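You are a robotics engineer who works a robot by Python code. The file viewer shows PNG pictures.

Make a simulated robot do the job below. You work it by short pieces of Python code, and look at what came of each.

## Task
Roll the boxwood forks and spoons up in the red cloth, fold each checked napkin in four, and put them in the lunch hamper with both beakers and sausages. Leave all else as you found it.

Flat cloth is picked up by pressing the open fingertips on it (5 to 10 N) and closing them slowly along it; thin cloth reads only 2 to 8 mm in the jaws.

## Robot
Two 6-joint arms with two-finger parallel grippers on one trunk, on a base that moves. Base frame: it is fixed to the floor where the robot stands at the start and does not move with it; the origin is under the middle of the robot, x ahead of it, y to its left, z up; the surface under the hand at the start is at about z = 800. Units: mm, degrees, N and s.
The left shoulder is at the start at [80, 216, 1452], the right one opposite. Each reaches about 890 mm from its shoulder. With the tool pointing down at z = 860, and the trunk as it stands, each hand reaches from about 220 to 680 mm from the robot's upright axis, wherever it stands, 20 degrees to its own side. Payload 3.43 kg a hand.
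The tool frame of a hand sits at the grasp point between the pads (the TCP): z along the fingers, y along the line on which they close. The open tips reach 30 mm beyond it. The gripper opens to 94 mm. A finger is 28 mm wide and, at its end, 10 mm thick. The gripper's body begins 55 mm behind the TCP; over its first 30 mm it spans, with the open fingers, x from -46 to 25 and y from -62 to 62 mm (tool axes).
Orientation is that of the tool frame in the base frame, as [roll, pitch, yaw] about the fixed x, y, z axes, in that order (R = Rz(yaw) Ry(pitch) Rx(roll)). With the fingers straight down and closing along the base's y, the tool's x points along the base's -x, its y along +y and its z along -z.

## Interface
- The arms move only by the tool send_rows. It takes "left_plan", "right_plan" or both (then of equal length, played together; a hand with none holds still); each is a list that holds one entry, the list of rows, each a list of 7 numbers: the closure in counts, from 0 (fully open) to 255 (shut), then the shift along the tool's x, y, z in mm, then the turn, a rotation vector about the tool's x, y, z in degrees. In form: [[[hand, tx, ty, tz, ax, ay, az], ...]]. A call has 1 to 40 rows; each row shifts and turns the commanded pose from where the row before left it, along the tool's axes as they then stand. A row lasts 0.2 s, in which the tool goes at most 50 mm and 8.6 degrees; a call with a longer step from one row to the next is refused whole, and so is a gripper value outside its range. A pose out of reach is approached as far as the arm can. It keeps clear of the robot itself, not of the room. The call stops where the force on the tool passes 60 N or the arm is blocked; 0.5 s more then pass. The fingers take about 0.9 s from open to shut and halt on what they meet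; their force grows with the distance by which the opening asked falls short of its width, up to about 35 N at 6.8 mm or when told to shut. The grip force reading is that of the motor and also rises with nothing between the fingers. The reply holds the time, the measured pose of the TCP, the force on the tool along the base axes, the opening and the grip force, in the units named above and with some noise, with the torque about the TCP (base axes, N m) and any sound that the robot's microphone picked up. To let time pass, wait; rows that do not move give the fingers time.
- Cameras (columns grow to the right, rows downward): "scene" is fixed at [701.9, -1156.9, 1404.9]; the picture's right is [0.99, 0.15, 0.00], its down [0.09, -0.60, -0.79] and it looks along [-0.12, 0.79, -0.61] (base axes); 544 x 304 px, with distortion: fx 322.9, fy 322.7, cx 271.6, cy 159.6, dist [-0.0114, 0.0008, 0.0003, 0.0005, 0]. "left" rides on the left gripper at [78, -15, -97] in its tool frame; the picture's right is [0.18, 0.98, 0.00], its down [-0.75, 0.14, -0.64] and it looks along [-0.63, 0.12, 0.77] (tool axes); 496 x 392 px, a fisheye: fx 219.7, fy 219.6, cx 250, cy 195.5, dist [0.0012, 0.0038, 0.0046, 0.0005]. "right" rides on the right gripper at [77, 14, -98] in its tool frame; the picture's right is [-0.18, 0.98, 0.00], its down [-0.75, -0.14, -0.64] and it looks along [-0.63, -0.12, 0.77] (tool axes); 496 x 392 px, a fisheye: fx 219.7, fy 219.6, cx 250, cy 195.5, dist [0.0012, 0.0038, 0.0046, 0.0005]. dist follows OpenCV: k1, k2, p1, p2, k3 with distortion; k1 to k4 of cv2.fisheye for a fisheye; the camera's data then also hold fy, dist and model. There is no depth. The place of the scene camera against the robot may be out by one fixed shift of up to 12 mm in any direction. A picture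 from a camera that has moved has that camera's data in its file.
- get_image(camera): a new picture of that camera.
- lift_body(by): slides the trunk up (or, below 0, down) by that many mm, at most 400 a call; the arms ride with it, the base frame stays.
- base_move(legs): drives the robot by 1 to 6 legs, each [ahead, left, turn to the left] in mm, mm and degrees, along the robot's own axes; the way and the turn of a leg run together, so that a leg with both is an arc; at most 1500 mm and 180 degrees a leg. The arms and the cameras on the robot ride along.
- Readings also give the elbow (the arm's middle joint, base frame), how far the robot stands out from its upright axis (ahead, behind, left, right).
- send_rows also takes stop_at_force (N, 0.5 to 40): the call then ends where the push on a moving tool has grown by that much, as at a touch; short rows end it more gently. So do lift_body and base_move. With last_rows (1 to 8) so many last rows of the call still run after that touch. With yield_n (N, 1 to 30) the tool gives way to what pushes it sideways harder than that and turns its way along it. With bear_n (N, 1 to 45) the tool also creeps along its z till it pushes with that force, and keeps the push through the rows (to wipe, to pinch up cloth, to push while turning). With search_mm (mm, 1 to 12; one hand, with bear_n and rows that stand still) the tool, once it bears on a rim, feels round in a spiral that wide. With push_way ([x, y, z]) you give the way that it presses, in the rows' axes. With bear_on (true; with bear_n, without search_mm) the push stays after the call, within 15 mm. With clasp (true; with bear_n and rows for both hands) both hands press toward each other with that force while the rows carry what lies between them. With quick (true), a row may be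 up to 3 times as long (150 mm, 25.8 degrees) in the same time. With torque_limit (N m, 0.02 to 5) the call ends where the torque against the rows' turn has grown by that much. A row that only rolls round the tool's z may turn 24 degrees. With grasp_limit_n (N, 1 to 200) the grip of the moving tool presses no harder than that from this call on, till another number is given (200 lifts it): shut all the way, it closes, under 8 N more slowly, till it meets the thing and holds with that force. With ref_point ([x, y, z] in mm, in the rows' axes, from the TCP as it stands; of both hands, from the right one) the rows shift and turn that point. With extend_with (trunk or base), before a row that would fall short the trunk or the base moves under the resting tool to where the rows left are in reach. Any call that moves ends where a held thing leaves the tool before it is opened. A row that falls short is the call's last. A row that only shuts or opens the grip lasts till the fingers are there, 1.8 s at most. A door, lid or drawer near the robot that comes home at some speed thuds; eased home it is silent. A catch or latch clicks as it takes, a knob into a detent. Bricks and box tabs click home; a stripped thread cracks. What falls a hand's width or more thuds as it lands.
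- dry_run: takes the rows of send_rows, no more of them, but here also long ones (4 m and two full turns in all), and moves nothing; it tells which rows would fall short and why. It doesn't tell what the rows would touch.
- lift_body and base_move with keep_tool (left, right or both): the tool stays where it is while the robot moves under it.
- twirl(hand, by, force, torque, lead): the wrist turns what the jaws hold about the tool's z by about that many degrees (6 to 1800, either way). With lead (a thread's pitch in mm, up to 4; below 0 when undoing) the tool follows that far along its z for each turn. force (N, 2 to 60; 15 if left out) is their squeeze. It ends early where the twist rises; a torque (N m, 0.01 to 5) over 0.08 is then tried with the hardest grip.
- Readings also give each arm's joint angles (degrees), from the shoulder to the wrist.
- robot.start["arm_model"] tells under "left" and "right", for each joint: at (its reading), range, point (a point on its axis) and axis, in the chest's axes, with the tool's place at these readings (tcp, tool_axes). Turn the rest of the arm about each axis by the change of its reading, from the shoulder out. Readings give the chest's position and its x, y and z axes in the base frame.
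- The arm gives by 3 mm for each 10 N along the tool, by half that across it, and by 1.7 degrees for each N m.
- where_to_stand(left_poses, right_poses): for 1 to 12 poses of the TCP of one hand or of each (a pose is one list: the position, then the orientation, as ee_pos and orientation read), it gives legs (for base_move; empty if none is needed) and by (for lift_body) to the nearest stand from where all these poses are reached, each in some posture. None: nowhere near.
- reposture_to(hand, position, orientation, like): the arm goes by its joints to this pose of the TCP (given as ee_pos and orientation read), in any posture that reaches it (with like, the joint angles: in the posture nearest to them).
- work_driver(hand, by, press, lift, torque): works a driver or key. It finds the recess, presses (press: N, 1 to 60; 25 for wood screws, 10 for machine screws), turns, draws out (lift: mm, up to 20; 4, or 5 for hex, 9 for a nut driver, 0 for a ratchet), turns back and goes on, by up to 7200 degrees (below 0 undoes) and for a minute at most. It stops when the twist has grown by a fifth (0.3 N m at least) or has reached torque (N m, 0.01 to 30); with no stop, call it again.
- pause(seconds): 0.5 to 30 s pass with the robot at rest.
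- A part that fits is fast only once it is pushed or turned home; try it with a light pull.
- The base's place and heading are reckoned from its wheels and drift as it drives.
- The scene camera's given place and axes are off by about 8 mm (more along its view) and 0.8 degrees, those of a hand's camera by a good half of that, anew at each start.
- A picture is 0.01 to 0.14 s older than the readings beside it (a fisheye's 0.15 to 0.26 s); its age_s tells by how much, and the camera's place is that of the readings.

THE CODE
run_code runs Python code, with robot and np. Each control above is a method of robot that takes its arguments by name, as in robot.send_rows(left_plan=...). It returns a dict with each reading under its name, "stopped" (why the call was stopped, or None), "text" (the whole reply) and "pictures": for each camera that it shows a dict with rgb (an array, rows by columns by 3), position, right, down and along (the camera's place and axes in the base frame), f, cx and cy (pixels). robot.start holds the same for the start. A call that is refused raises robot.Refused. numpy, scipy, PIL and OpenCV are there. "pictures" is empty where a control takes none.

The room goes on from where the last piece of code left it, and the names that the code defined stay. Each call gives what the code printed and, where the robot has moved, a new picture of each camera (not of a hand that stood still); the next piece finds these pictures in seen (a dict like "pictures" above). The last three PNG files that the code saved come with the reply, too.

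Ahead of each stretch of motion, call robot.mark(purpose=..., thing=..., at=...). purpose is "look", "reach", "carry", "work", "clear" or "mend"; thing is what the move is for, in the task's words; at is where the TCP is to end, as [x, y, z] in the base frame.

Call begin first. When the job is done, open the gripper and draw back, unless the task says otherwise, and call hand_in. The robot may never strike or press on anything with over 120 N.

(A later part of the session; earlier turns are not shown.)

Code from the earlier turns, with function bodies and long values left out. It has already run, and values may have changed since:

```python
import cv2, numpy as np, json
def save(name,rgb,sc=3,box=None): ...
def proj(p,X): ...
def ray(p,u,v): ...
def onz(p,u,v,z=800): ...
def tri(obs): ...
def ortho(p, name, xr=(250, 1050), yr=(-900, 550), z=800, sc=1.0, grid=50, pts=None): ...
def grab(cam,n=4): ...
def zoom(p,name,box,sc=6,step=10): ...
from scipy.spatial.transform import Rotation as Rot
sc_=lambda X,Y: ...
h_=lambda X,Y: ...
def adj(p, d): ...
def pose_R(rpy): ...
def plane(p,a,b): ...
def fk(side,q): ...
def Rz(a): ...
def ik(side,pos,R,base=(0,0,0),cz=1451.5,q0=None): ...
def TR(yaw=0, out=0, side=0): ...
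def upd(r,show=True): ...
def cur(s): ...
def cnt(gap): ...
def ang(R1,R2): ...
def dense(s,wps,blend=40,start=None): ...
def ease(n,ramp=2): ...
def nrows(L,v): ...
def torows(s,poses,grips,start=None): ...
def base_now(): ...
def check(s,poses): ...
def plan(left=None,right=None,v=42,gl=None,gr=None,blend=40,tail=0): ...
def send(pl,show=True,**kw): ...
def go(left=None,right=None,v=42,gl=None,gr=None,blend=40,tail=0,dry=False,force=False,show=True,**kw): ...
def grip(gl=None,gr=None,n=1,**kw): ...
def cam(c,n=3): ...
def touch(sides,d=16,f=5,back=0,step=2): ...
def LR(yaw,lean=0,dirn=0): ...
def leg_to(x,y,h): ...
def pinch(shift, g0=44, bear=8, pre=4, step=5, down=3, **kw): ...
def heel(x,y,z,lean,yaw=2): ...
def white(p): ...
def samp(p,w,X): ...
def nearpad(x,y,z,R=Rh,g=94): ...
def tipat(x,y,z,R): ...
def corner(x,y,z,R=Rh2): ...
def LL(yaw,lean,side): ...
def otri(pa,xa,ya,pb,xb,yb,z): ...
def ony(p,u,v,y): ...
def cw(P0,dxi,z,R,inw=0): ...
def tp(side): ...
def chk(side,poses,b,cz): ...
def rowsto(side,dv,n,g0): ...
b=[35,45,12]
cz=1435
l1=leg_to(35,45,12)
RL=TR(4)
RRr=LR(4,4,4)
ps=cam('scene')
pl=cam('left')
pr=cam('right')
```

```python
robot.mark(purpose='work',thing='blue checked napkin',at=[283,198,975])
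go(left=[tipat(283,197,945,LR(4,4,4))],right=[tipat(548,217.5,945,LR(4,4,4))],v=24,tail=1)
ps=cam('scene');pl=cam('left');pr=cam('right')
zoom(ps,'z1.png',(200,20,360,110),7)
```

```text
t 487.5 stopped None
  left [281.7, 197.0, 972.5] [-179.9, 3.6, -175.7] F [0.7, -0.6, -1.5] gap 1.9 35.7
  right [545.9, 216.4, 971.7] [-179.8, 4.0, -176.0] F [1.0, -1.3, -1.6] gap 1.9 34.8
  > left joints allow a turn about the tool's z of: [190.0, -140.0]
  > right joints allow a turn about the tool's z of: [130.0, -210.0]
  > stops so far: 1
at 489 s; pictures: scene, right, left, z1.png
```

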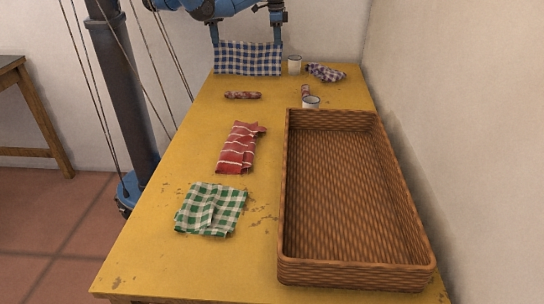

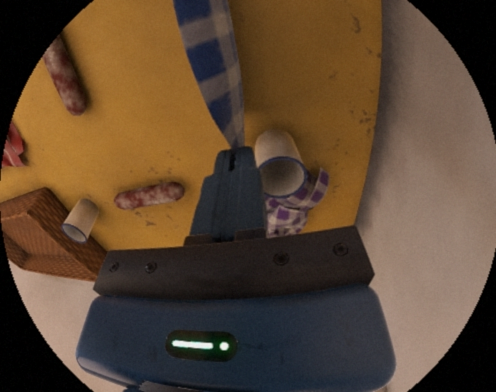

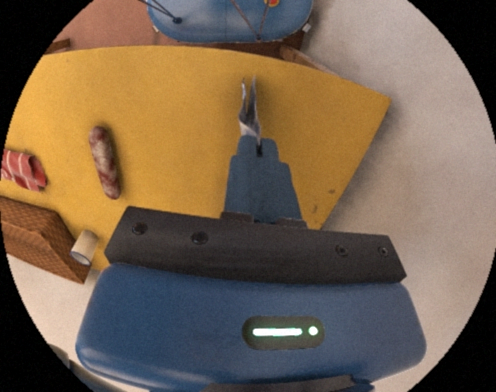

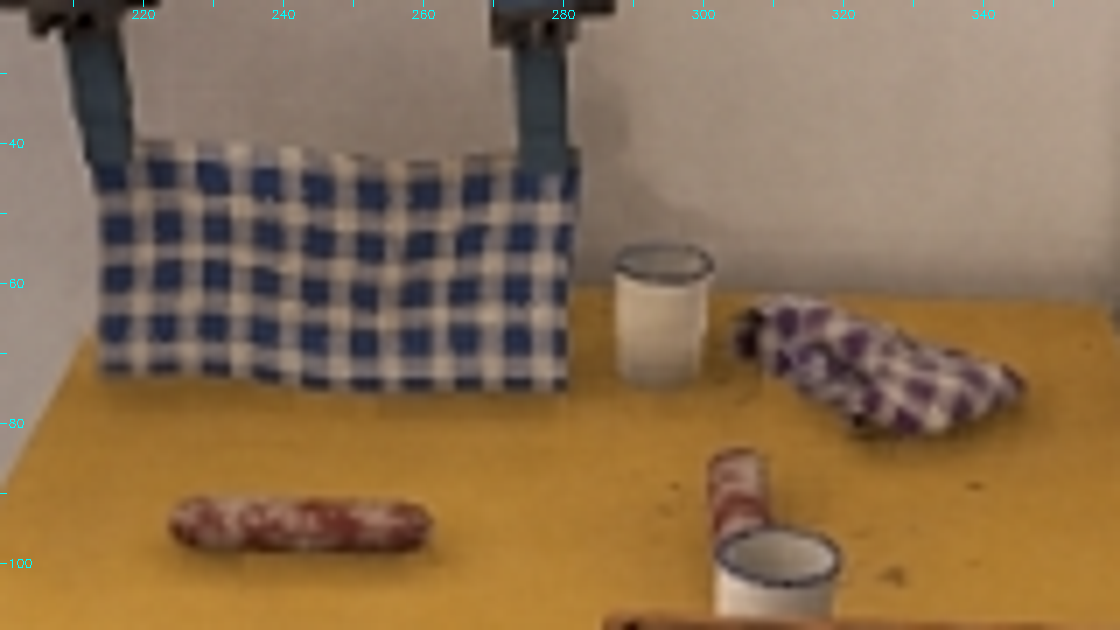

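```python
robot.mark(purpose='work',thing='blue checked napkin',at=[292,55,840])
d=np.array([np.cos(np.radians(-86)),np.sin(np.radians(-86))])
def path(p0,steps,yaw=4):
    return [tipat(p0[0]+d[0]*s,p0[1]+d[1]*s,z,LR(yaw,ln,94)) for s,z,ln in steps]
st=[(22,922,3),(75,868,10),(122,824,16),(138,811,18)]
go(left=path((283.5,197),st),right=path((548,217.5),st),v=22,blend=20,tail=1)
ps=cam('scene');pl=cam('left');pr=cam('right')
zoom(ps,'z1.png',(190,30,350,120),7)
```

```text
t 491.6 stopped None
  left [291.7, 78.8, 862.6] [165.5, -0.1, -176.1] F [2.5, -0.1, 2.1] gap 1.9 35.2
  right [557.4, 84.9, 850.2] [163.6, -0.3, -175.9] F [0.3, -3.1, -1.2] gap 1.9 35.2
  > left hand out of reach, approached as far as the arm can: row 10 (row 10: the arm would meet the robot's body; short by 19.0 mm and 2.0 degrees)
  > left joints allow a turn about the tool's z of: [220.0, -120.0]
  > right joints allow a turn about the tool's z of: [150.0, -190.0]
  > stops so far: 1
at 492 s; pictures: scene, right, left, z1.png
```

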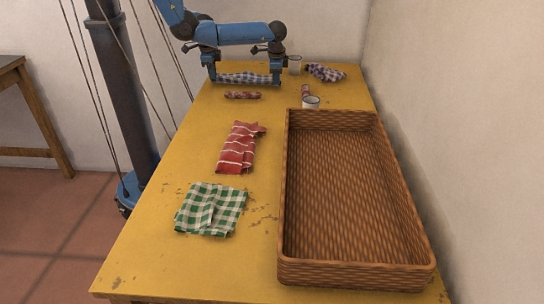

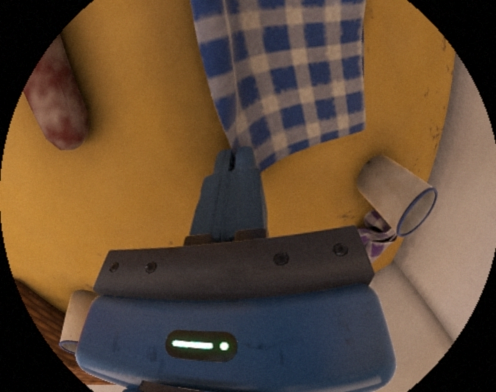

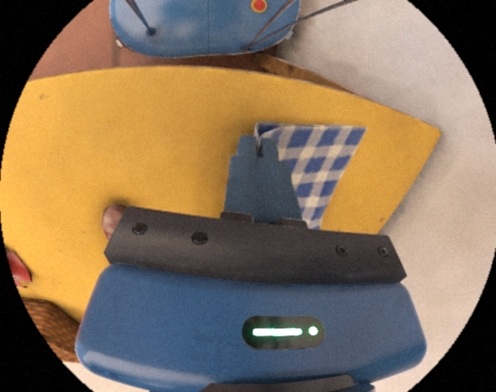

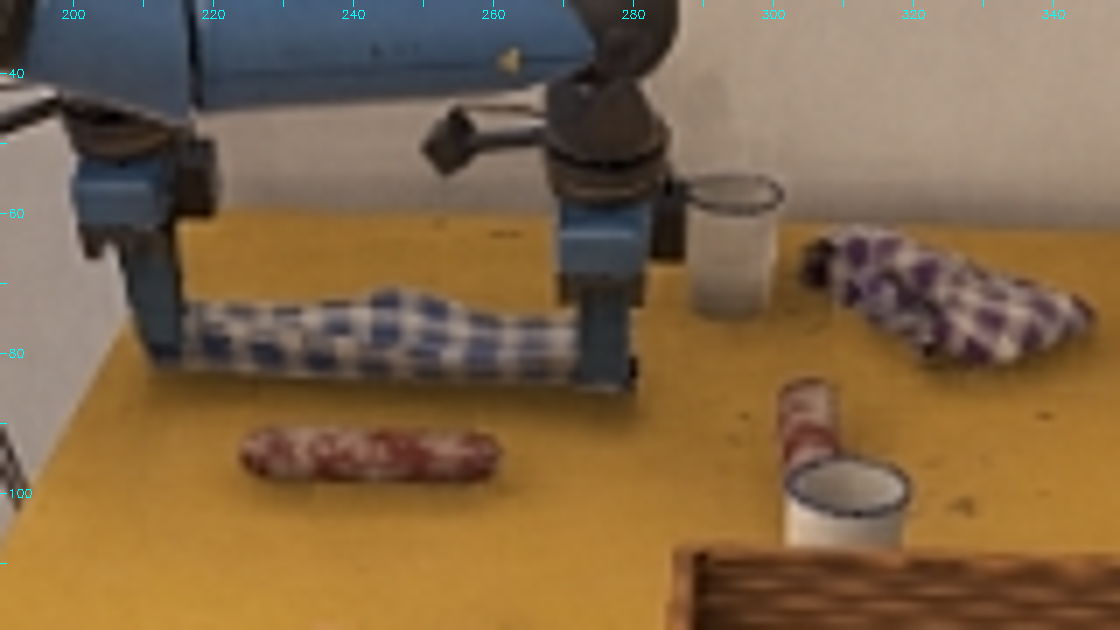

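```python
print(tp('left'),tp('right'))
for ln in (8,4,0):
    go(left=path((283.5,197),[(134,812,ln)]),right=path((548,217.5),[(135,811,16)]),v=12,dry=True)
ortho(pl,'ol.png',(200,450),(0,300),800,3,25)
ortho(pr,'or.png',(350,680),(0,300),800,3,25)
```

```text
[291.13853526  86.29055798 833.55561503] [556.64409687  93.33779271 821.42097526]
ik left worst 0 [-59.6  -3.4   0.   95.3  -5.  -98.2  51.1] elbow z 1071.0 rows 4
ik right worst 0 [ -9.9  13.1   0.   73.9  15.3 -82.2  16.6] elbow z 1090.0 rows 4
every row is in reach
ik left worst 0 [-57.8  -5.4   0.   97.7  -2.6 -95.3  49.6] elbow z 1071.0 rows 7
ik right worst 0 [ -9.9  13.1   0.   73.9  15.3 -82.2  16.6] elbow z 1090.0 rows 7
every row is in reach
ik left worst 0 [-55.9  -7.3   0.   99.7   0.  -92.4  47.8] elbow z 1071.0 rows 9
ik right worst 0 [ -9.9  13.1   0.   73.9  15.3 -82.2  16.6] elbow z 1090.0 rows 9
every row is in reach
at 492 s; pictures: scene, ol.png, or.png
```

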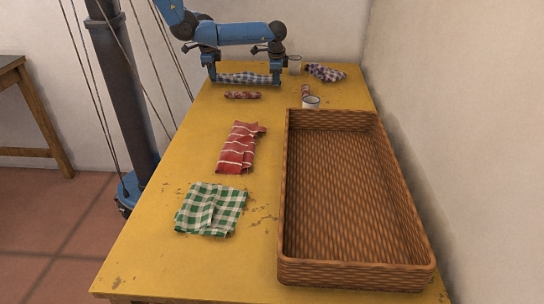

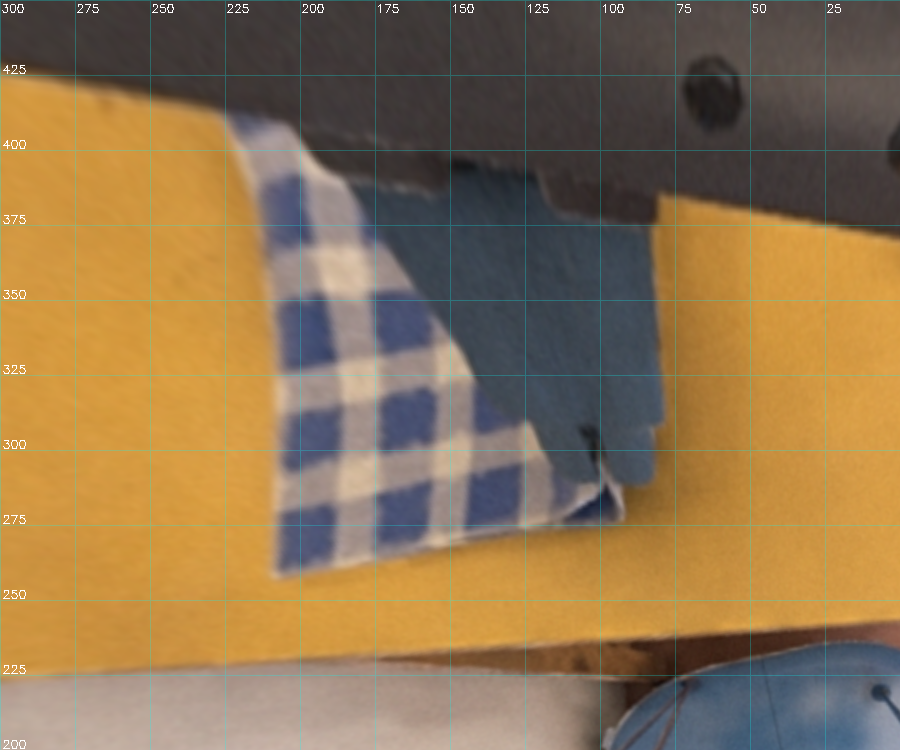

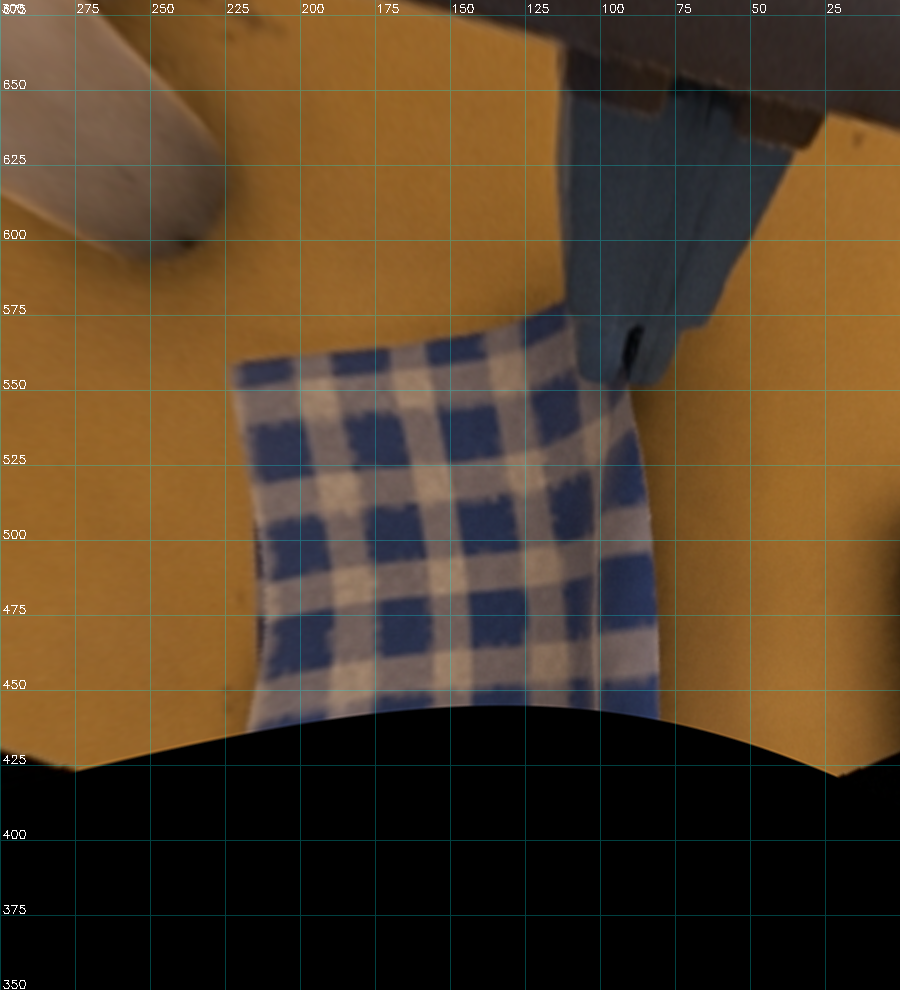

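```python
robot.mark(purpose='work',thing='blue checked napkin',at=[292,62,841])
go(left=path((282.5,197),[(136,812,7)]),right=path((548.5,217.5),[(136,811,16)]),v=12)
robot.mark(purpose='clear',thing='blue checked napkin',at=[296,40,880])
grip(cnt(20),cnt(20),n=2,show=False)
L=path((282.5,197),[(150,812,3),(162,820,0),(164,850,0)]); Rr=path((548.5,217.5),[(150,811,14),(162,820,10),(164,850,5)])
go(left=L,right=Rr,v=14,blend=8,dry=True)
go(left=L,right=Rr,v=14,blend=8)
ps=cam('scene');pl=cam('left');pr=cam('right')
zoom(ps,'z1.png',(190,30,350,120),7)
ortho(pl,'ol.png',(200,450),(0,300),800,3,25)
ortho(pr,'or.png',(350,680),(0,300),800,3,25)
```

```text
t 493.3 stopped None
  left [292.7, 57.8, 841.3] [173.0, 0.3, -176.0] F [2.2, 0.8, 2.1] gap 1.9 35.1
  right [558.4, 74.1, 839.7] [164.2, 0.2, -175.9] F [-0.2, -1.1, 0.0] gap 1.9 35.1
  > left joints allow a turn about the tool's z of: [220.0, -120.0]
  > right joints allow a turn about the tool's z of: [150.0, -190.0]
  > stops so far: 1
ik left worst 0 [-59.5  -4.    0.  103.1   0.  -99.2  51.4] elbow z 1071.0 rows 7
ik right worst 0 [-11.8  13.3   0.   82.1   4.7 -93.7  20.3] elbow z 1090.0 rows 7
every row is in reach
t 496.0 stopped None
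  left [293.7, 33.6, 879.6] [179.8, -0.1, -176.0] F [1.7, -0.2, -0.6] gap 19.8 0.1
  right [559.5, 51.2, 880.4] [174.8, -0.3, -176.4] F [-0.8, -2.1, 0.5] gap 19.8 0.0
  > left joints allow a turn about the tool's z of: [220.0, -120.0]
  > right joints allow a turn about the tool's z of: [150.0, -190.0]
  > stops so far: 1
at 496 s; pictures: scene, right, left, z1.png, ol.png, or.png
```

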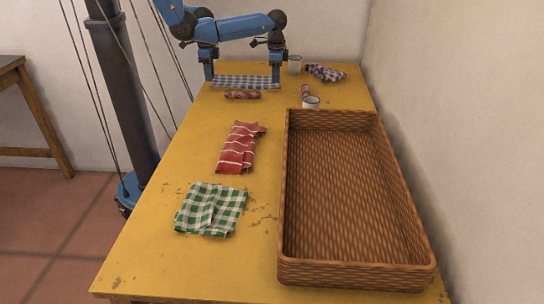

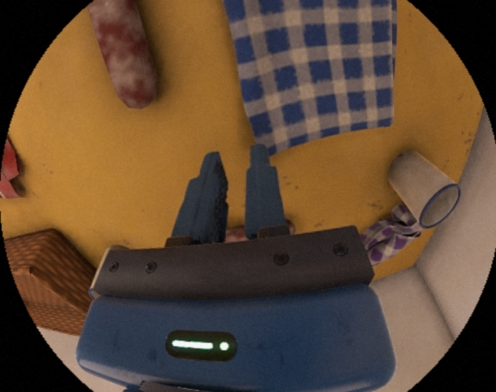

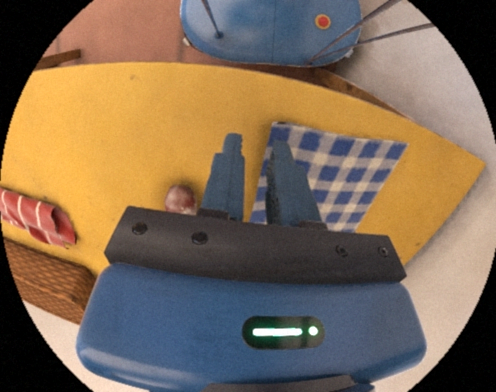

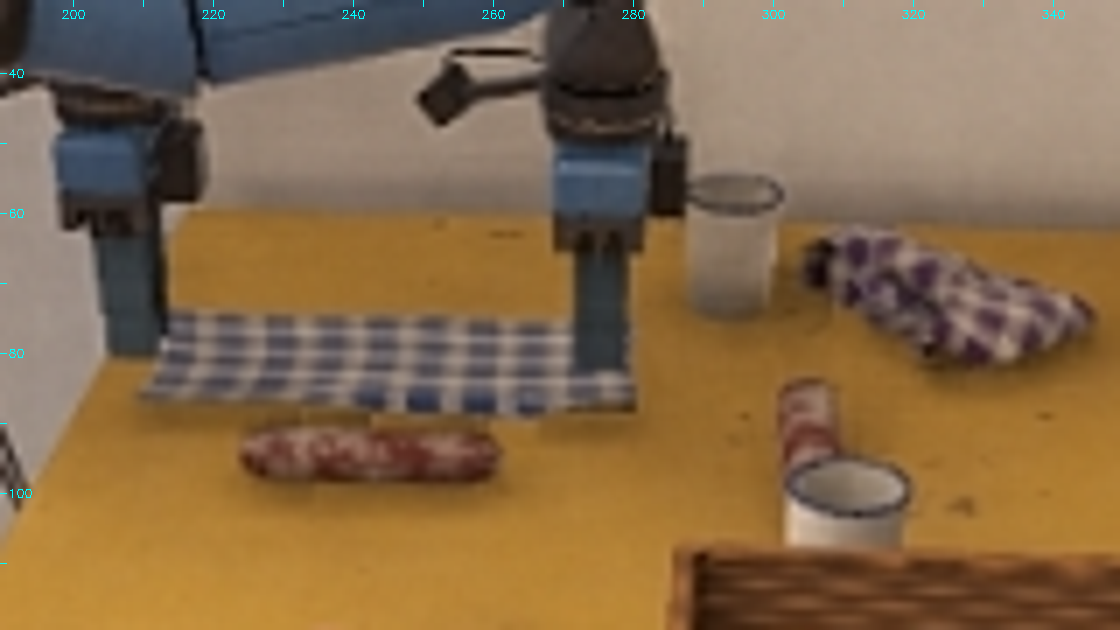

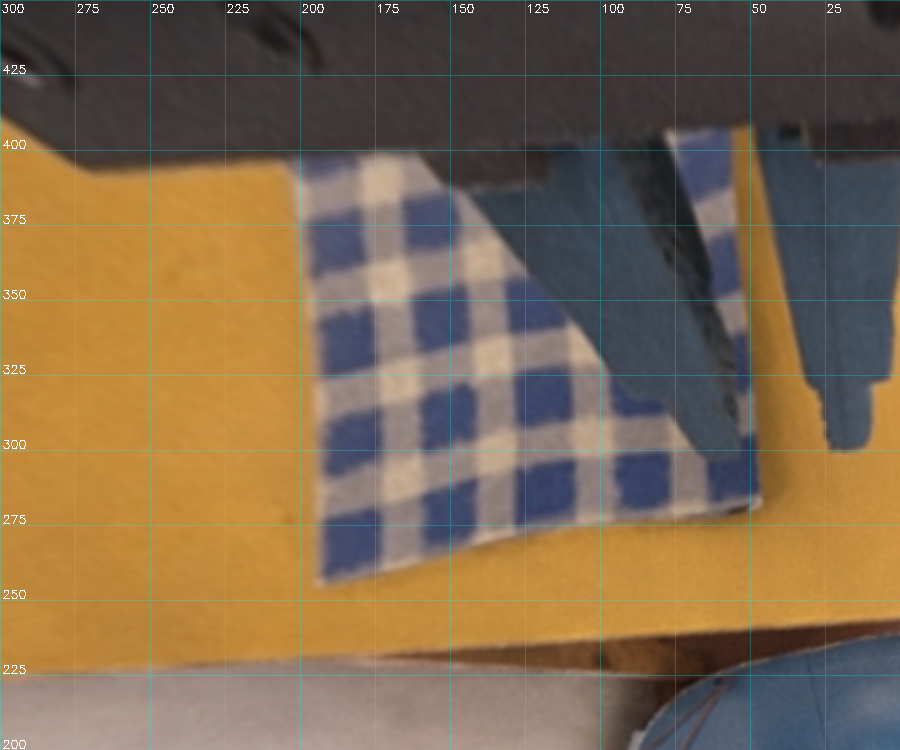

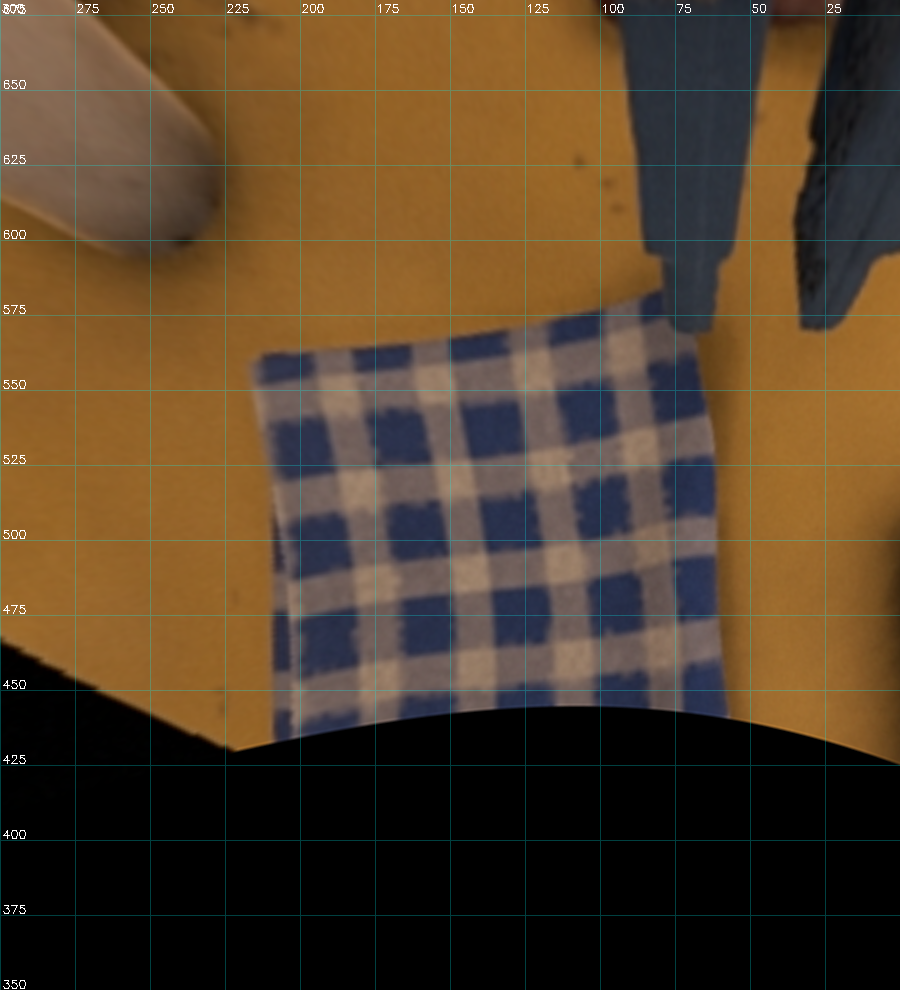

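```python
yw=8.5
RL=LR(-90+yw,3,-90+yw); RRr=LR(90+yw,3,90+yw)
pL=(411,187); pR=(428,74)
L=[tipat(345,150,865,TR(-35)),tipat(405,195,845,RL),tipat(*pL,825,RL),tipat(*pL,812,RL)]
Rr=[tipat(520,45,865,TR(40)),tipat(445,62,850,RRr),tipat(*pR,828,RRr),tipat(*pR,812,RRr)]
go(left=L,right=Rr,v=36,gl=cnt(52),gr=cnt(52),blend=20,dry=True)
```

```text
ik left worst 0 [-25.   -1.1   0.   93.3   2.8 -91.  -68.5] elbow z 1071.0 rows 18
ik right worst 0 [-25.3  -2.5   0.   94.8   2.6 -90.8 -61. ] elbow z 1071.0 rows 18
every row is in reach
at 496 s; pictures: scene
```

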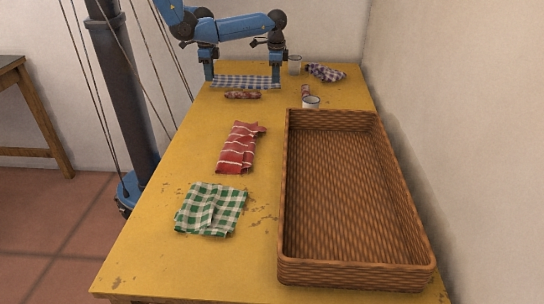

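```python
robot.mark(purpose='reach',thing='blue checked napkin',at=[411,187,842])
go(left=L,right=Rr,v=36,gl=cnt(52),gr=cnt(52),blend=20,tail=1)
ps=cam('scene');pl=cam('left');pr=cam('right')
ortho(pl,'ol.png',(230,620),(0,300),803,2.5,25)
ortho(pr,'or.png',(230,620),(0,300),803,2.5,25)
```

```text
t 500.1 stopped None
  left [411.3, 188.0, 842.0] [180.0, 2.8, 98.6] F [1.7, 0.0, 1.2] gap 51.8 0.1
  right [428.3, 71.5, 841.0] [-179.8, 2.8, -81.3] F [1.1, -2.1, 2.5] gap 51.8 0.1
  > left joints allow a turn about the tool's z of: [100.0, -240.0]
  > right joints allow a turn about the tool's z of: [230.0, -110.0]
  > stops so far: 1
at 500 s; pictures: scene, right, left, ol.png, or.png
```

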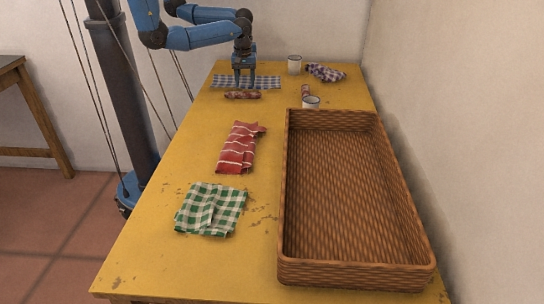

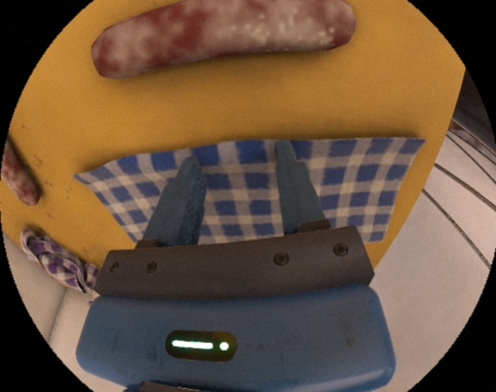

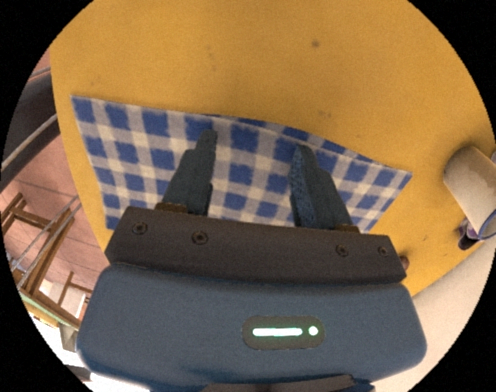

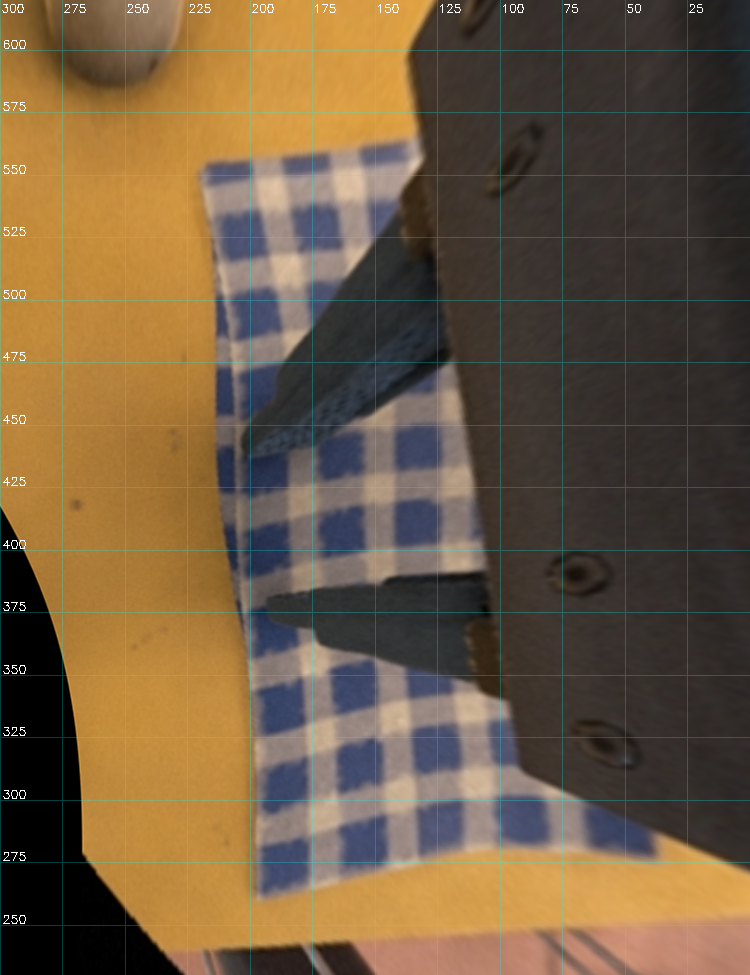

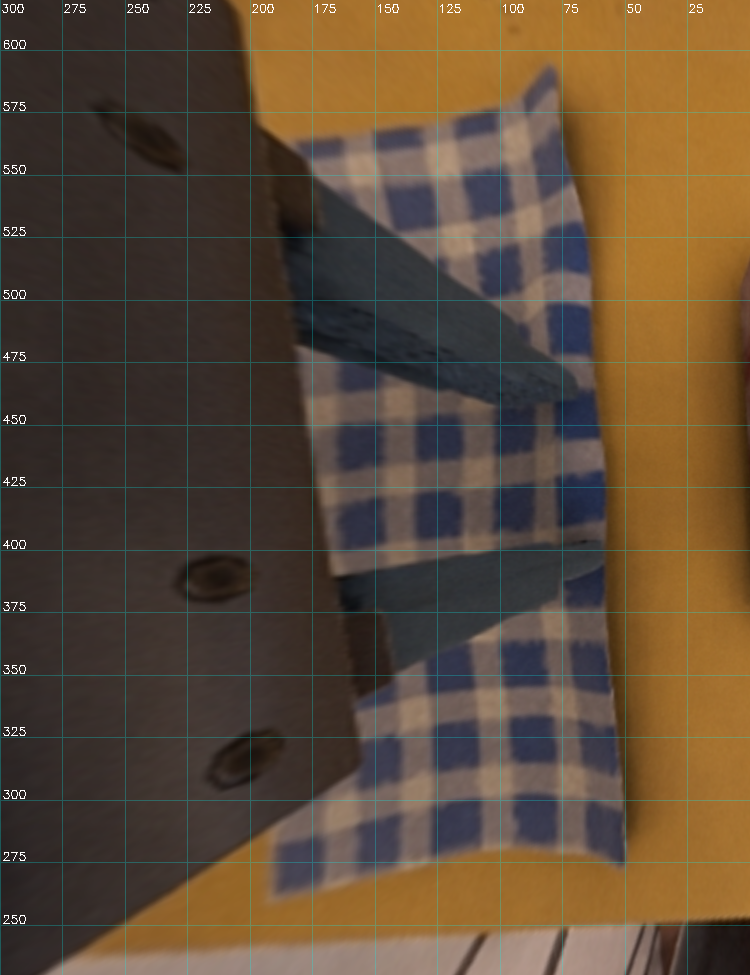

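```python
robot.mark(purpose='reach',thing='blue checked napkin',at=[408,187,833])
pinch({'left':(-3,-0.5),'right':(1.5,0.5)},g0=52,bear=8,step=4.8,down=6)
print(tp('left'),tp('right'))
ps=cam('scene');pl=cam('left');pr=cam('right')
zoom(pl,'zl.png',(60,60,440,260),3);zoom(pr,'zr.png',(60,90,440,290),3)
```

```text
t 509.0 stopped None
  left [408.8, 186.5, 832.5] [179.6, 3.1, 98.6] F [3.0, -1.8, 8.8] gap 4.2 4.7
  right [430.4, 72.8, 831.7] [-179.5, 2.9, -81.3] F [-1.0, 0.0, 8.5] gap 6.4 11.8
  > left joints allow a turn about the tool's z of: [100.0, -240.0]
  > right joints allow a turn about the tool's z of: [230.0, -110.0]
  > stops so far: 1
[409.24967787 184.9272343  802.5446299 ] [430.42921066  74.33986672 801.73956013]
at 509 s; pictures: scene, right, left, zl.png, zr.png
```

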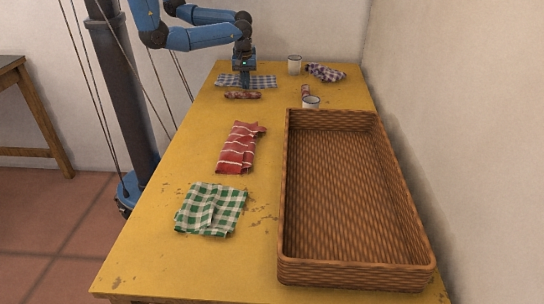

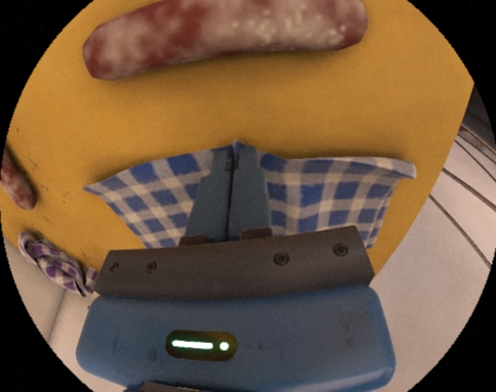

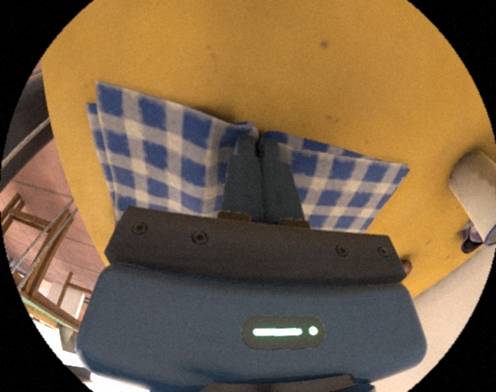

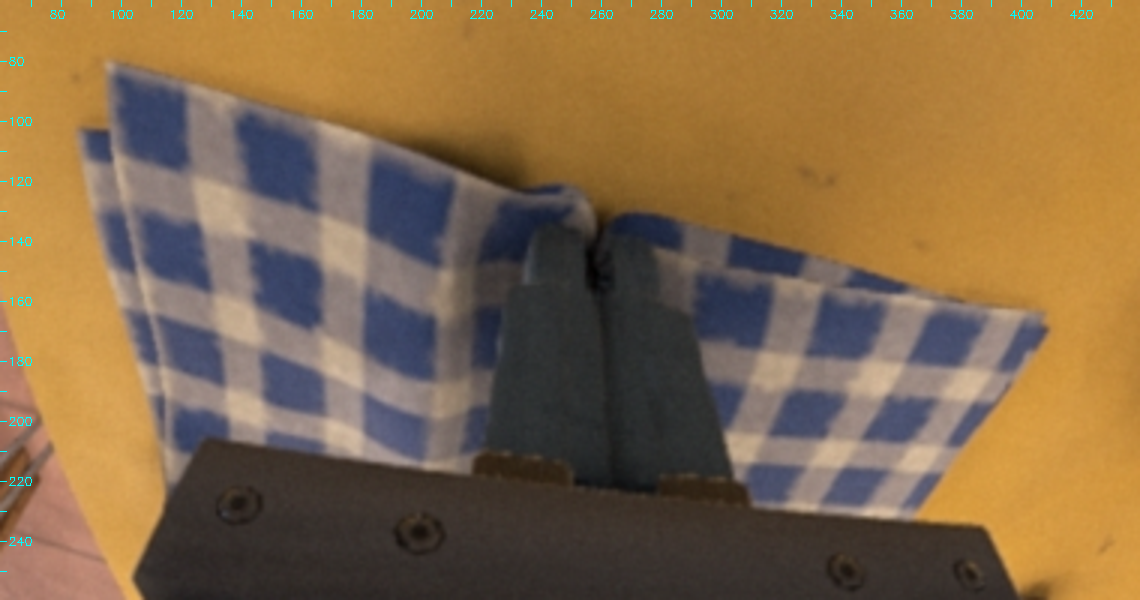

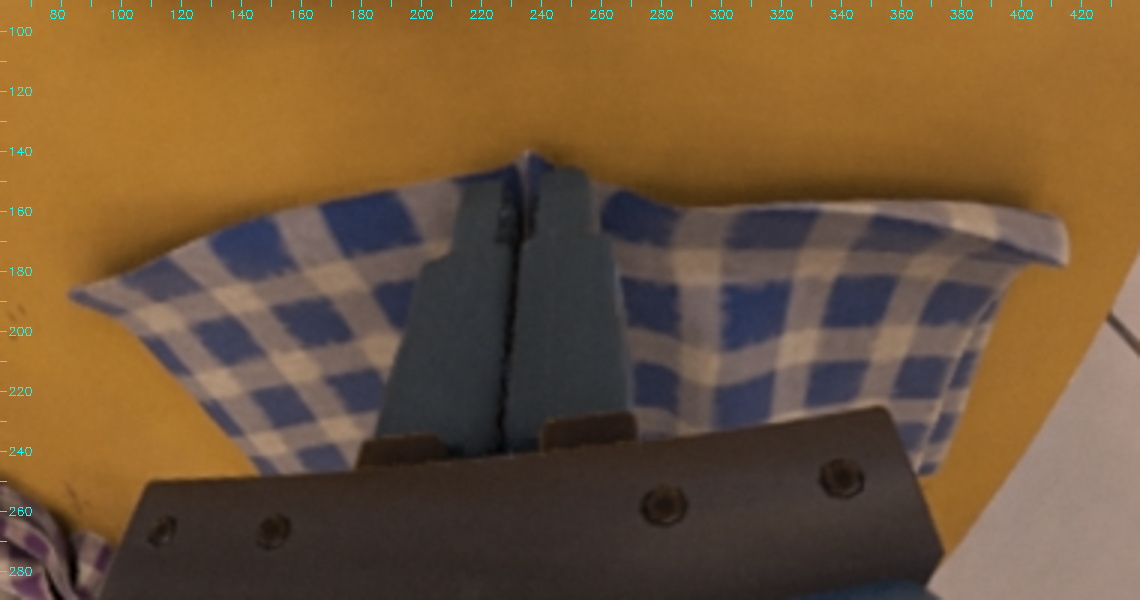

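```python
robot.mark(purpose='work',thing='blue checked napkin',at=[409,186,975])
grip(255,255,n=1)
go(left=[tipat(409.5,185,880,RL)],right=[tipat(430,74.5,880,RRr)],v=20)
ps=cam('scene');pl=cam('left');pr=cam('right')
zoom(ps,'z1.png',(190,30,350,120),7)
```

```text
t 509.3 stopped None
  left [408.8, 186.5, 832.5] [179.6, 3.1, 98.6] F [2.9, -1.5, 8.8] gap 4.2 4.6
  right [430.4, 72.8, 831.7] [-179.5, 2.9, -81.3] F [-0.8, -0.1, 8.5] gap 6.4 11.7
  > left joints allow a turn about the tool's z of: [100.0, -240.0]
  > right joints allow a turn about the tool's z of: [230.0, -110.0]
  > stops so far: 1
t 511.2 stopped None
  left [409.0, 187.6, 906.6] [-179.8, 3.1, 98.2] F [0.4, -0.1, -0.5] gap 2.2 35.2
  right [430.7, 72.4, 907.3] [179.9, 2.9, -81.4] F [0.3, -1.8, 0.9] gap 1.9 35.8
  > left joints allow a turn about the tool's z of: [100.0, -240.0]
  > right joints allow a turn about the tool's z of: [230.0, -110.0]
  > stops so far: 1
at 511 s; pictures: scene, right, left, z1.png
```

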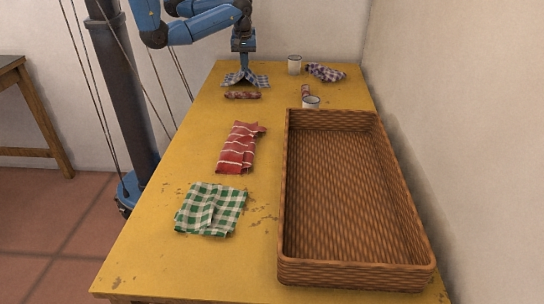

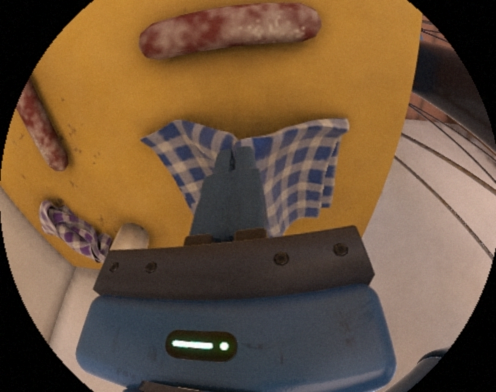

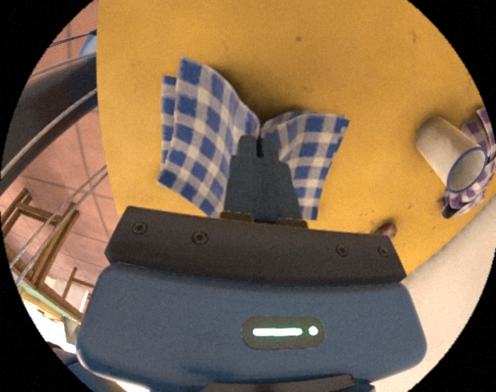

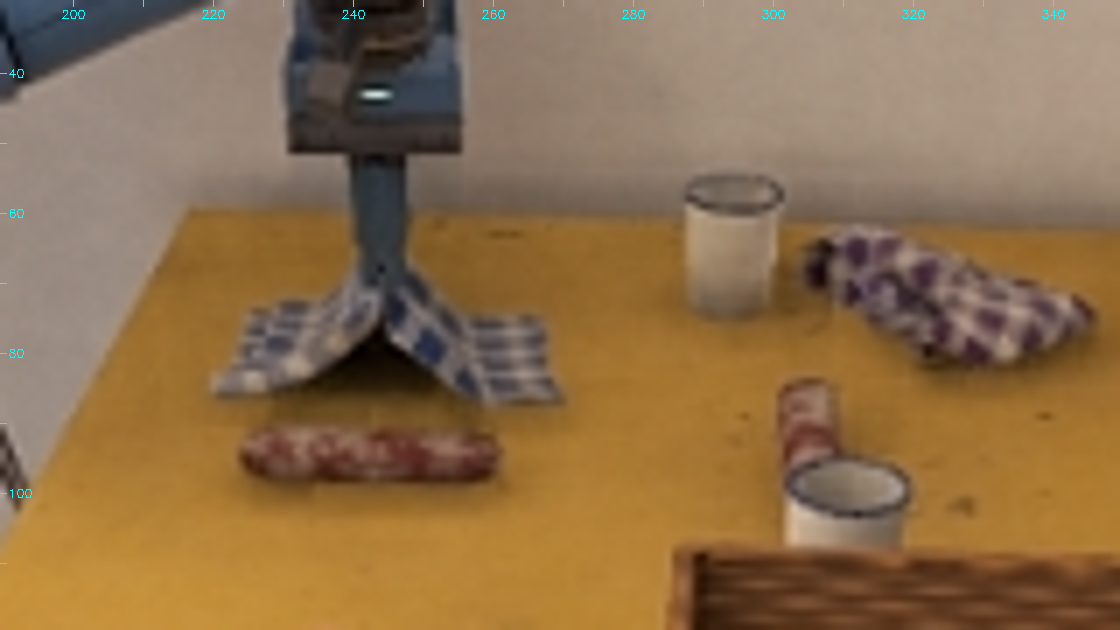

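```python
zoom(pl,'zl.png',(140,40,370,240),5);zoom(pr,'zr.png',(130,100,370,250),5)
ps=cam('scene',8);zoom(ps,'z1.png',(210,55,280,100),16)
```

```text
at 511 s; pictures: zl.png, zr.png, z1.png
```

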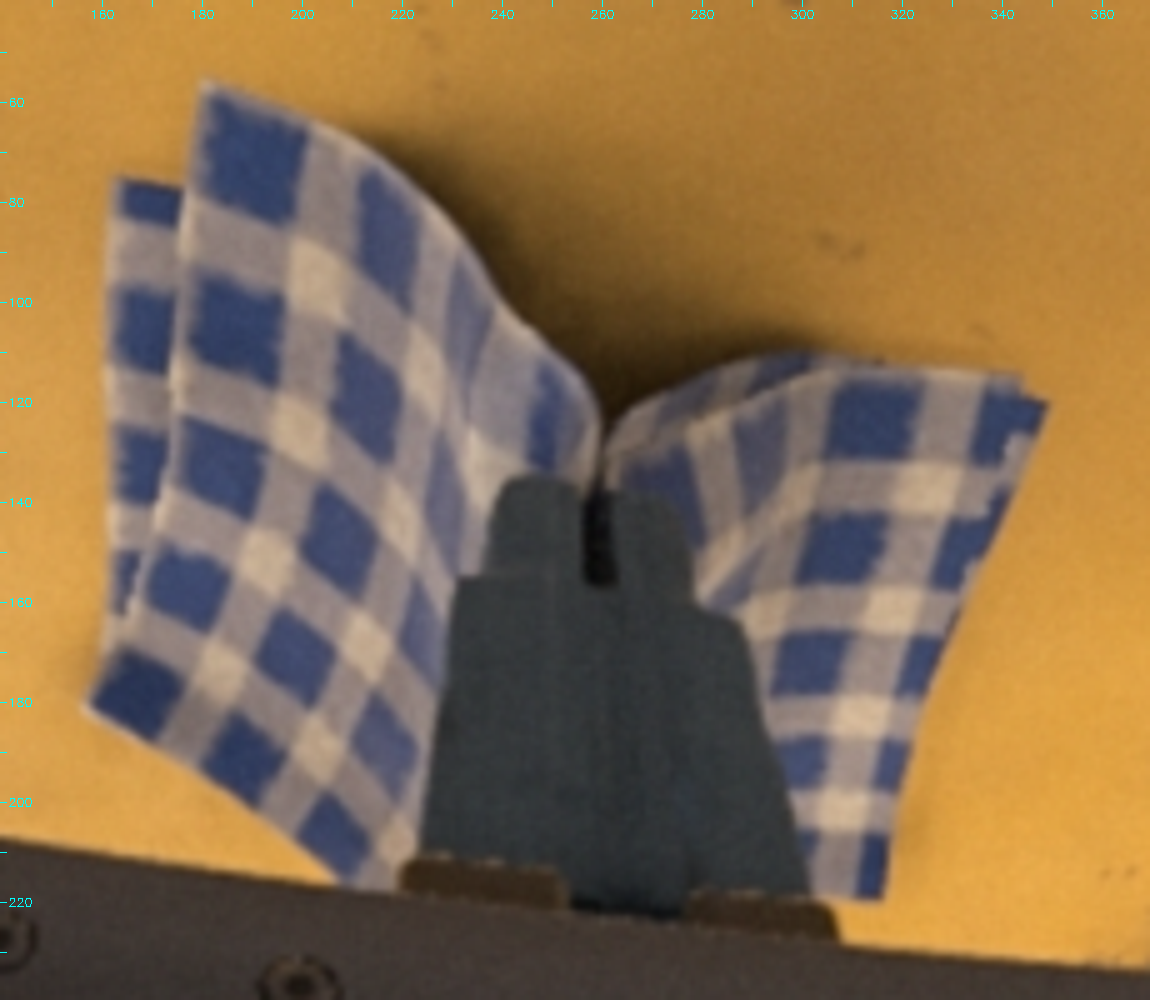

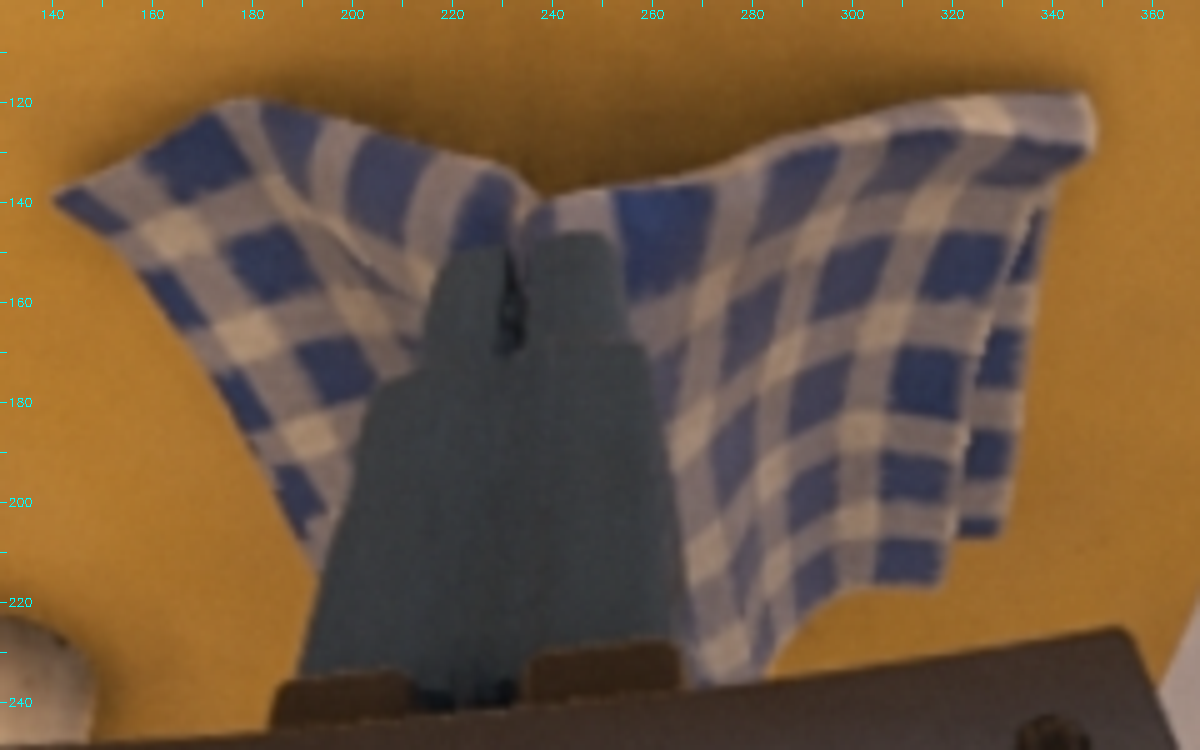

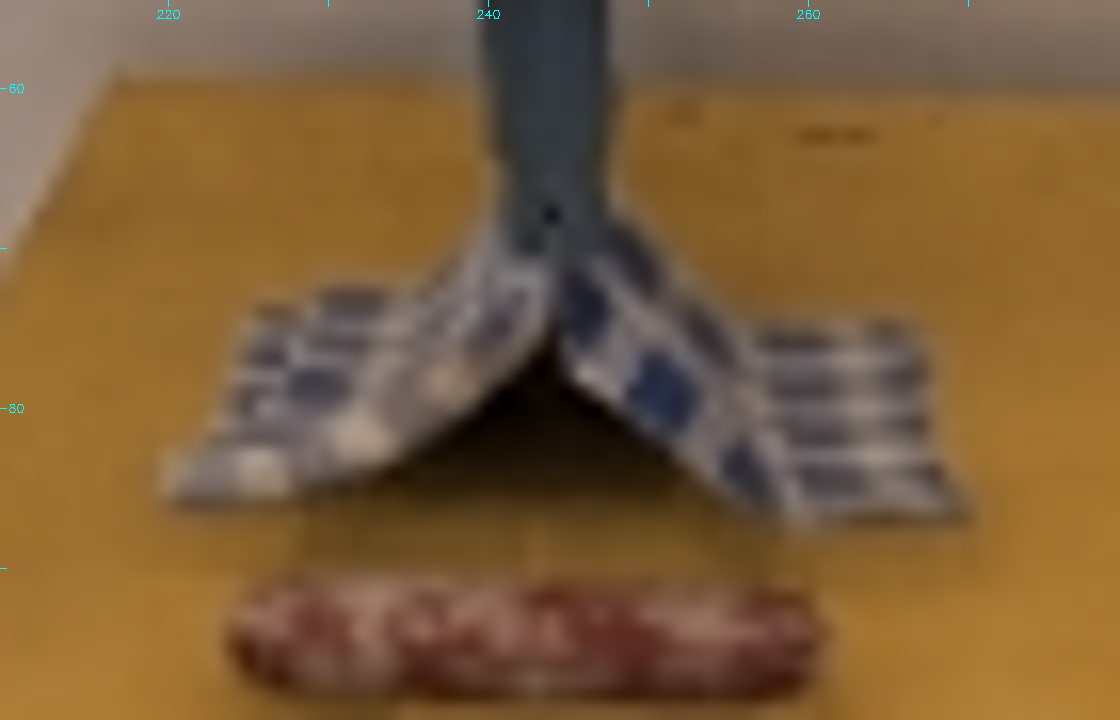

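```python
def pairY(cx,cy,z,yw=4,lean=0,h=56,apart=3):
    # two hands back to back on a crease along y; lean>0: fingers point away from the robot
    e=np.array([-np.sin(np.radians(yw)),np.cos(np.radians(yw))]); a=np.radians(yw)
    Lm=Rot.from_rotvec(np.array([np.sin(a),-np.cos(a),0.])*np.radians(lean)).as_matrix()
    RL=Lm@LR(-90+yw,apart,-90+yw); RR=Lm@LR(90+yw,apart,90+yw)
    return tipat(cx+e[0]*h,cy+e[1]*h,z,RL),tipat(cx-e[0]*h,cy-e[1]*h,z,RR)
b,cz=base_now()
for cz in (1435,1470,1500):
  for seq in ([(420,130,985,8,0),(425,-20,990,4,0),(425,-145,950,4,0),(360,-150,880,4,8),(290,-155,812,4,14)],[(280,-150,950,4,0),(350,-150,880,4,-8),(415,-145,812,4,-15)]):
    P=[pairY(*s) for s in seq]
    print(cz,chk('left',[p[0] for p in P],b,cz),chk('right',[p[1] for p in P],b,cz))
```

```text
1435 [(120, -114, 24.5), (107, -114, 16.7), (83, -105, 0.0), (86, -93, 0.0), (81, -81, 0.0)] [(122, -114, 23.9), (133, -114, 29.0), (127, -114, 11.9), (126, -94, 0.0), (118, -74, 0.0)]
1435 [(102, -111, 0.0), (79, -100, 0.0), (40, -83, 0.0)] [(143, -111, 0.0), (121, -111, 0.0), (95, -106, 0.0)]
1470 [(115, -114, 5.3), (102, -113, 0.0), (78, -100, 0.0), (80, -87, 0.0), (74, -75, 0.0)] [(116, -114, 4.7), (128, -114, 10.6), (121, -111, 0.0), (120, -87, 0.0), (111, -69, 0.0)]
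1470 [(98, -105, 0.0), (72, -94, 0.0), (23, -71, 3.1)] [(137, -104, 0.0), (114, -104, 0.0), (88, -99, 0.0)]
1500 [(110, -110, 0.0), (98, -107, 0.0), (73, -94, 0.0), (74, -81, 0.0), (66, -69, 0.0)] [(112, -110, 0.0), (123, -112, 0.0), (116, -106, 0.0), (114, -82, 0.0), (104, -64, 0.0)]
1500 [(93, -100, 0.0), (66, -88, 0.0), (23, -66, 17.8)] [(131, -99, 0.0), (109, -99, 0.0), (81, -94, 0.0)]
at 511 s; pictures: none, as the robot has not moved
```

```python
robot.mark(purpose='work',thing='blue checked napkin',at=[420,-80,990])
upd(robot.lift_body(by=1500-base_now()[1]))
seq=[(420,128,992,8.5,3),(420,-120,992,4,3),(420,-135,965,4,1)]
P=[pairY(*s) for s in seq]
P2=[pairY(*s) for s in [(420,-135,950,4,0),(360,-139,880,4,8),(285,-144,814,4,14),(262,-146,816,4,10)]]
go(left=[p[0] for p in P+P2],right=[p[1] for p in P+P2],v=30,blend=25,dry=True)
ps=cam('scene');pl=cam('left');pr=cam('right')
zoom(ps,'z1.png',(190,30,350,120),7)
```

```text
t 512.5 stopped None
  left [408.8, 187.6, 971.2] [-179.7, 3.1, 98.2] F [1.3, -1.2, -0.7] gap 2.2 35.1
  right [430.3, 72.5, 972.5] [179.9, 2.9, -81.4] F [0.8, -1.2, 0.7] gap 1.9 34.9
  > stops so far: 1
ik left worst 0 [-79.8   7.3   0.   71.5  -8.9 -72.9 -16.4] elbow z 1137.0 rows 21
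ik right worst 0 [  59.7  -37.     0.   107.5   10.5  -66.9 -145.7] elbow z 1136.0 rows 21
left hand would fall short: row 12, 13, 14, 15, 16, 17, 18, 19, 20, 21 (row 12: the arm would meet the robot's body; short by 8.0 mm and 1.0 degrees; no clear posture reaches the last pose from here; it does with the base -141.0 mm ahead and -141.0 to the left; with extend_with the robot looks for a place from which the rows are in reach)
right hand would fall short: row 15, 16, 17, 18, 19, 20, 21 (row 15: the arm would meet the robot's body; short by 30.0 mm and 3.0 degrees; no clear posture reaches the last pose from here; it does with the base 100.0 mm ahead and 0.0 to the left; it does with the tool turned by [1.0, -15.0, -1.0] degrees about the base axes; with extend_with the robot looks for a place from which the rows are in reach)
at 513 s; pictures: scene, right, left, z1.png
```

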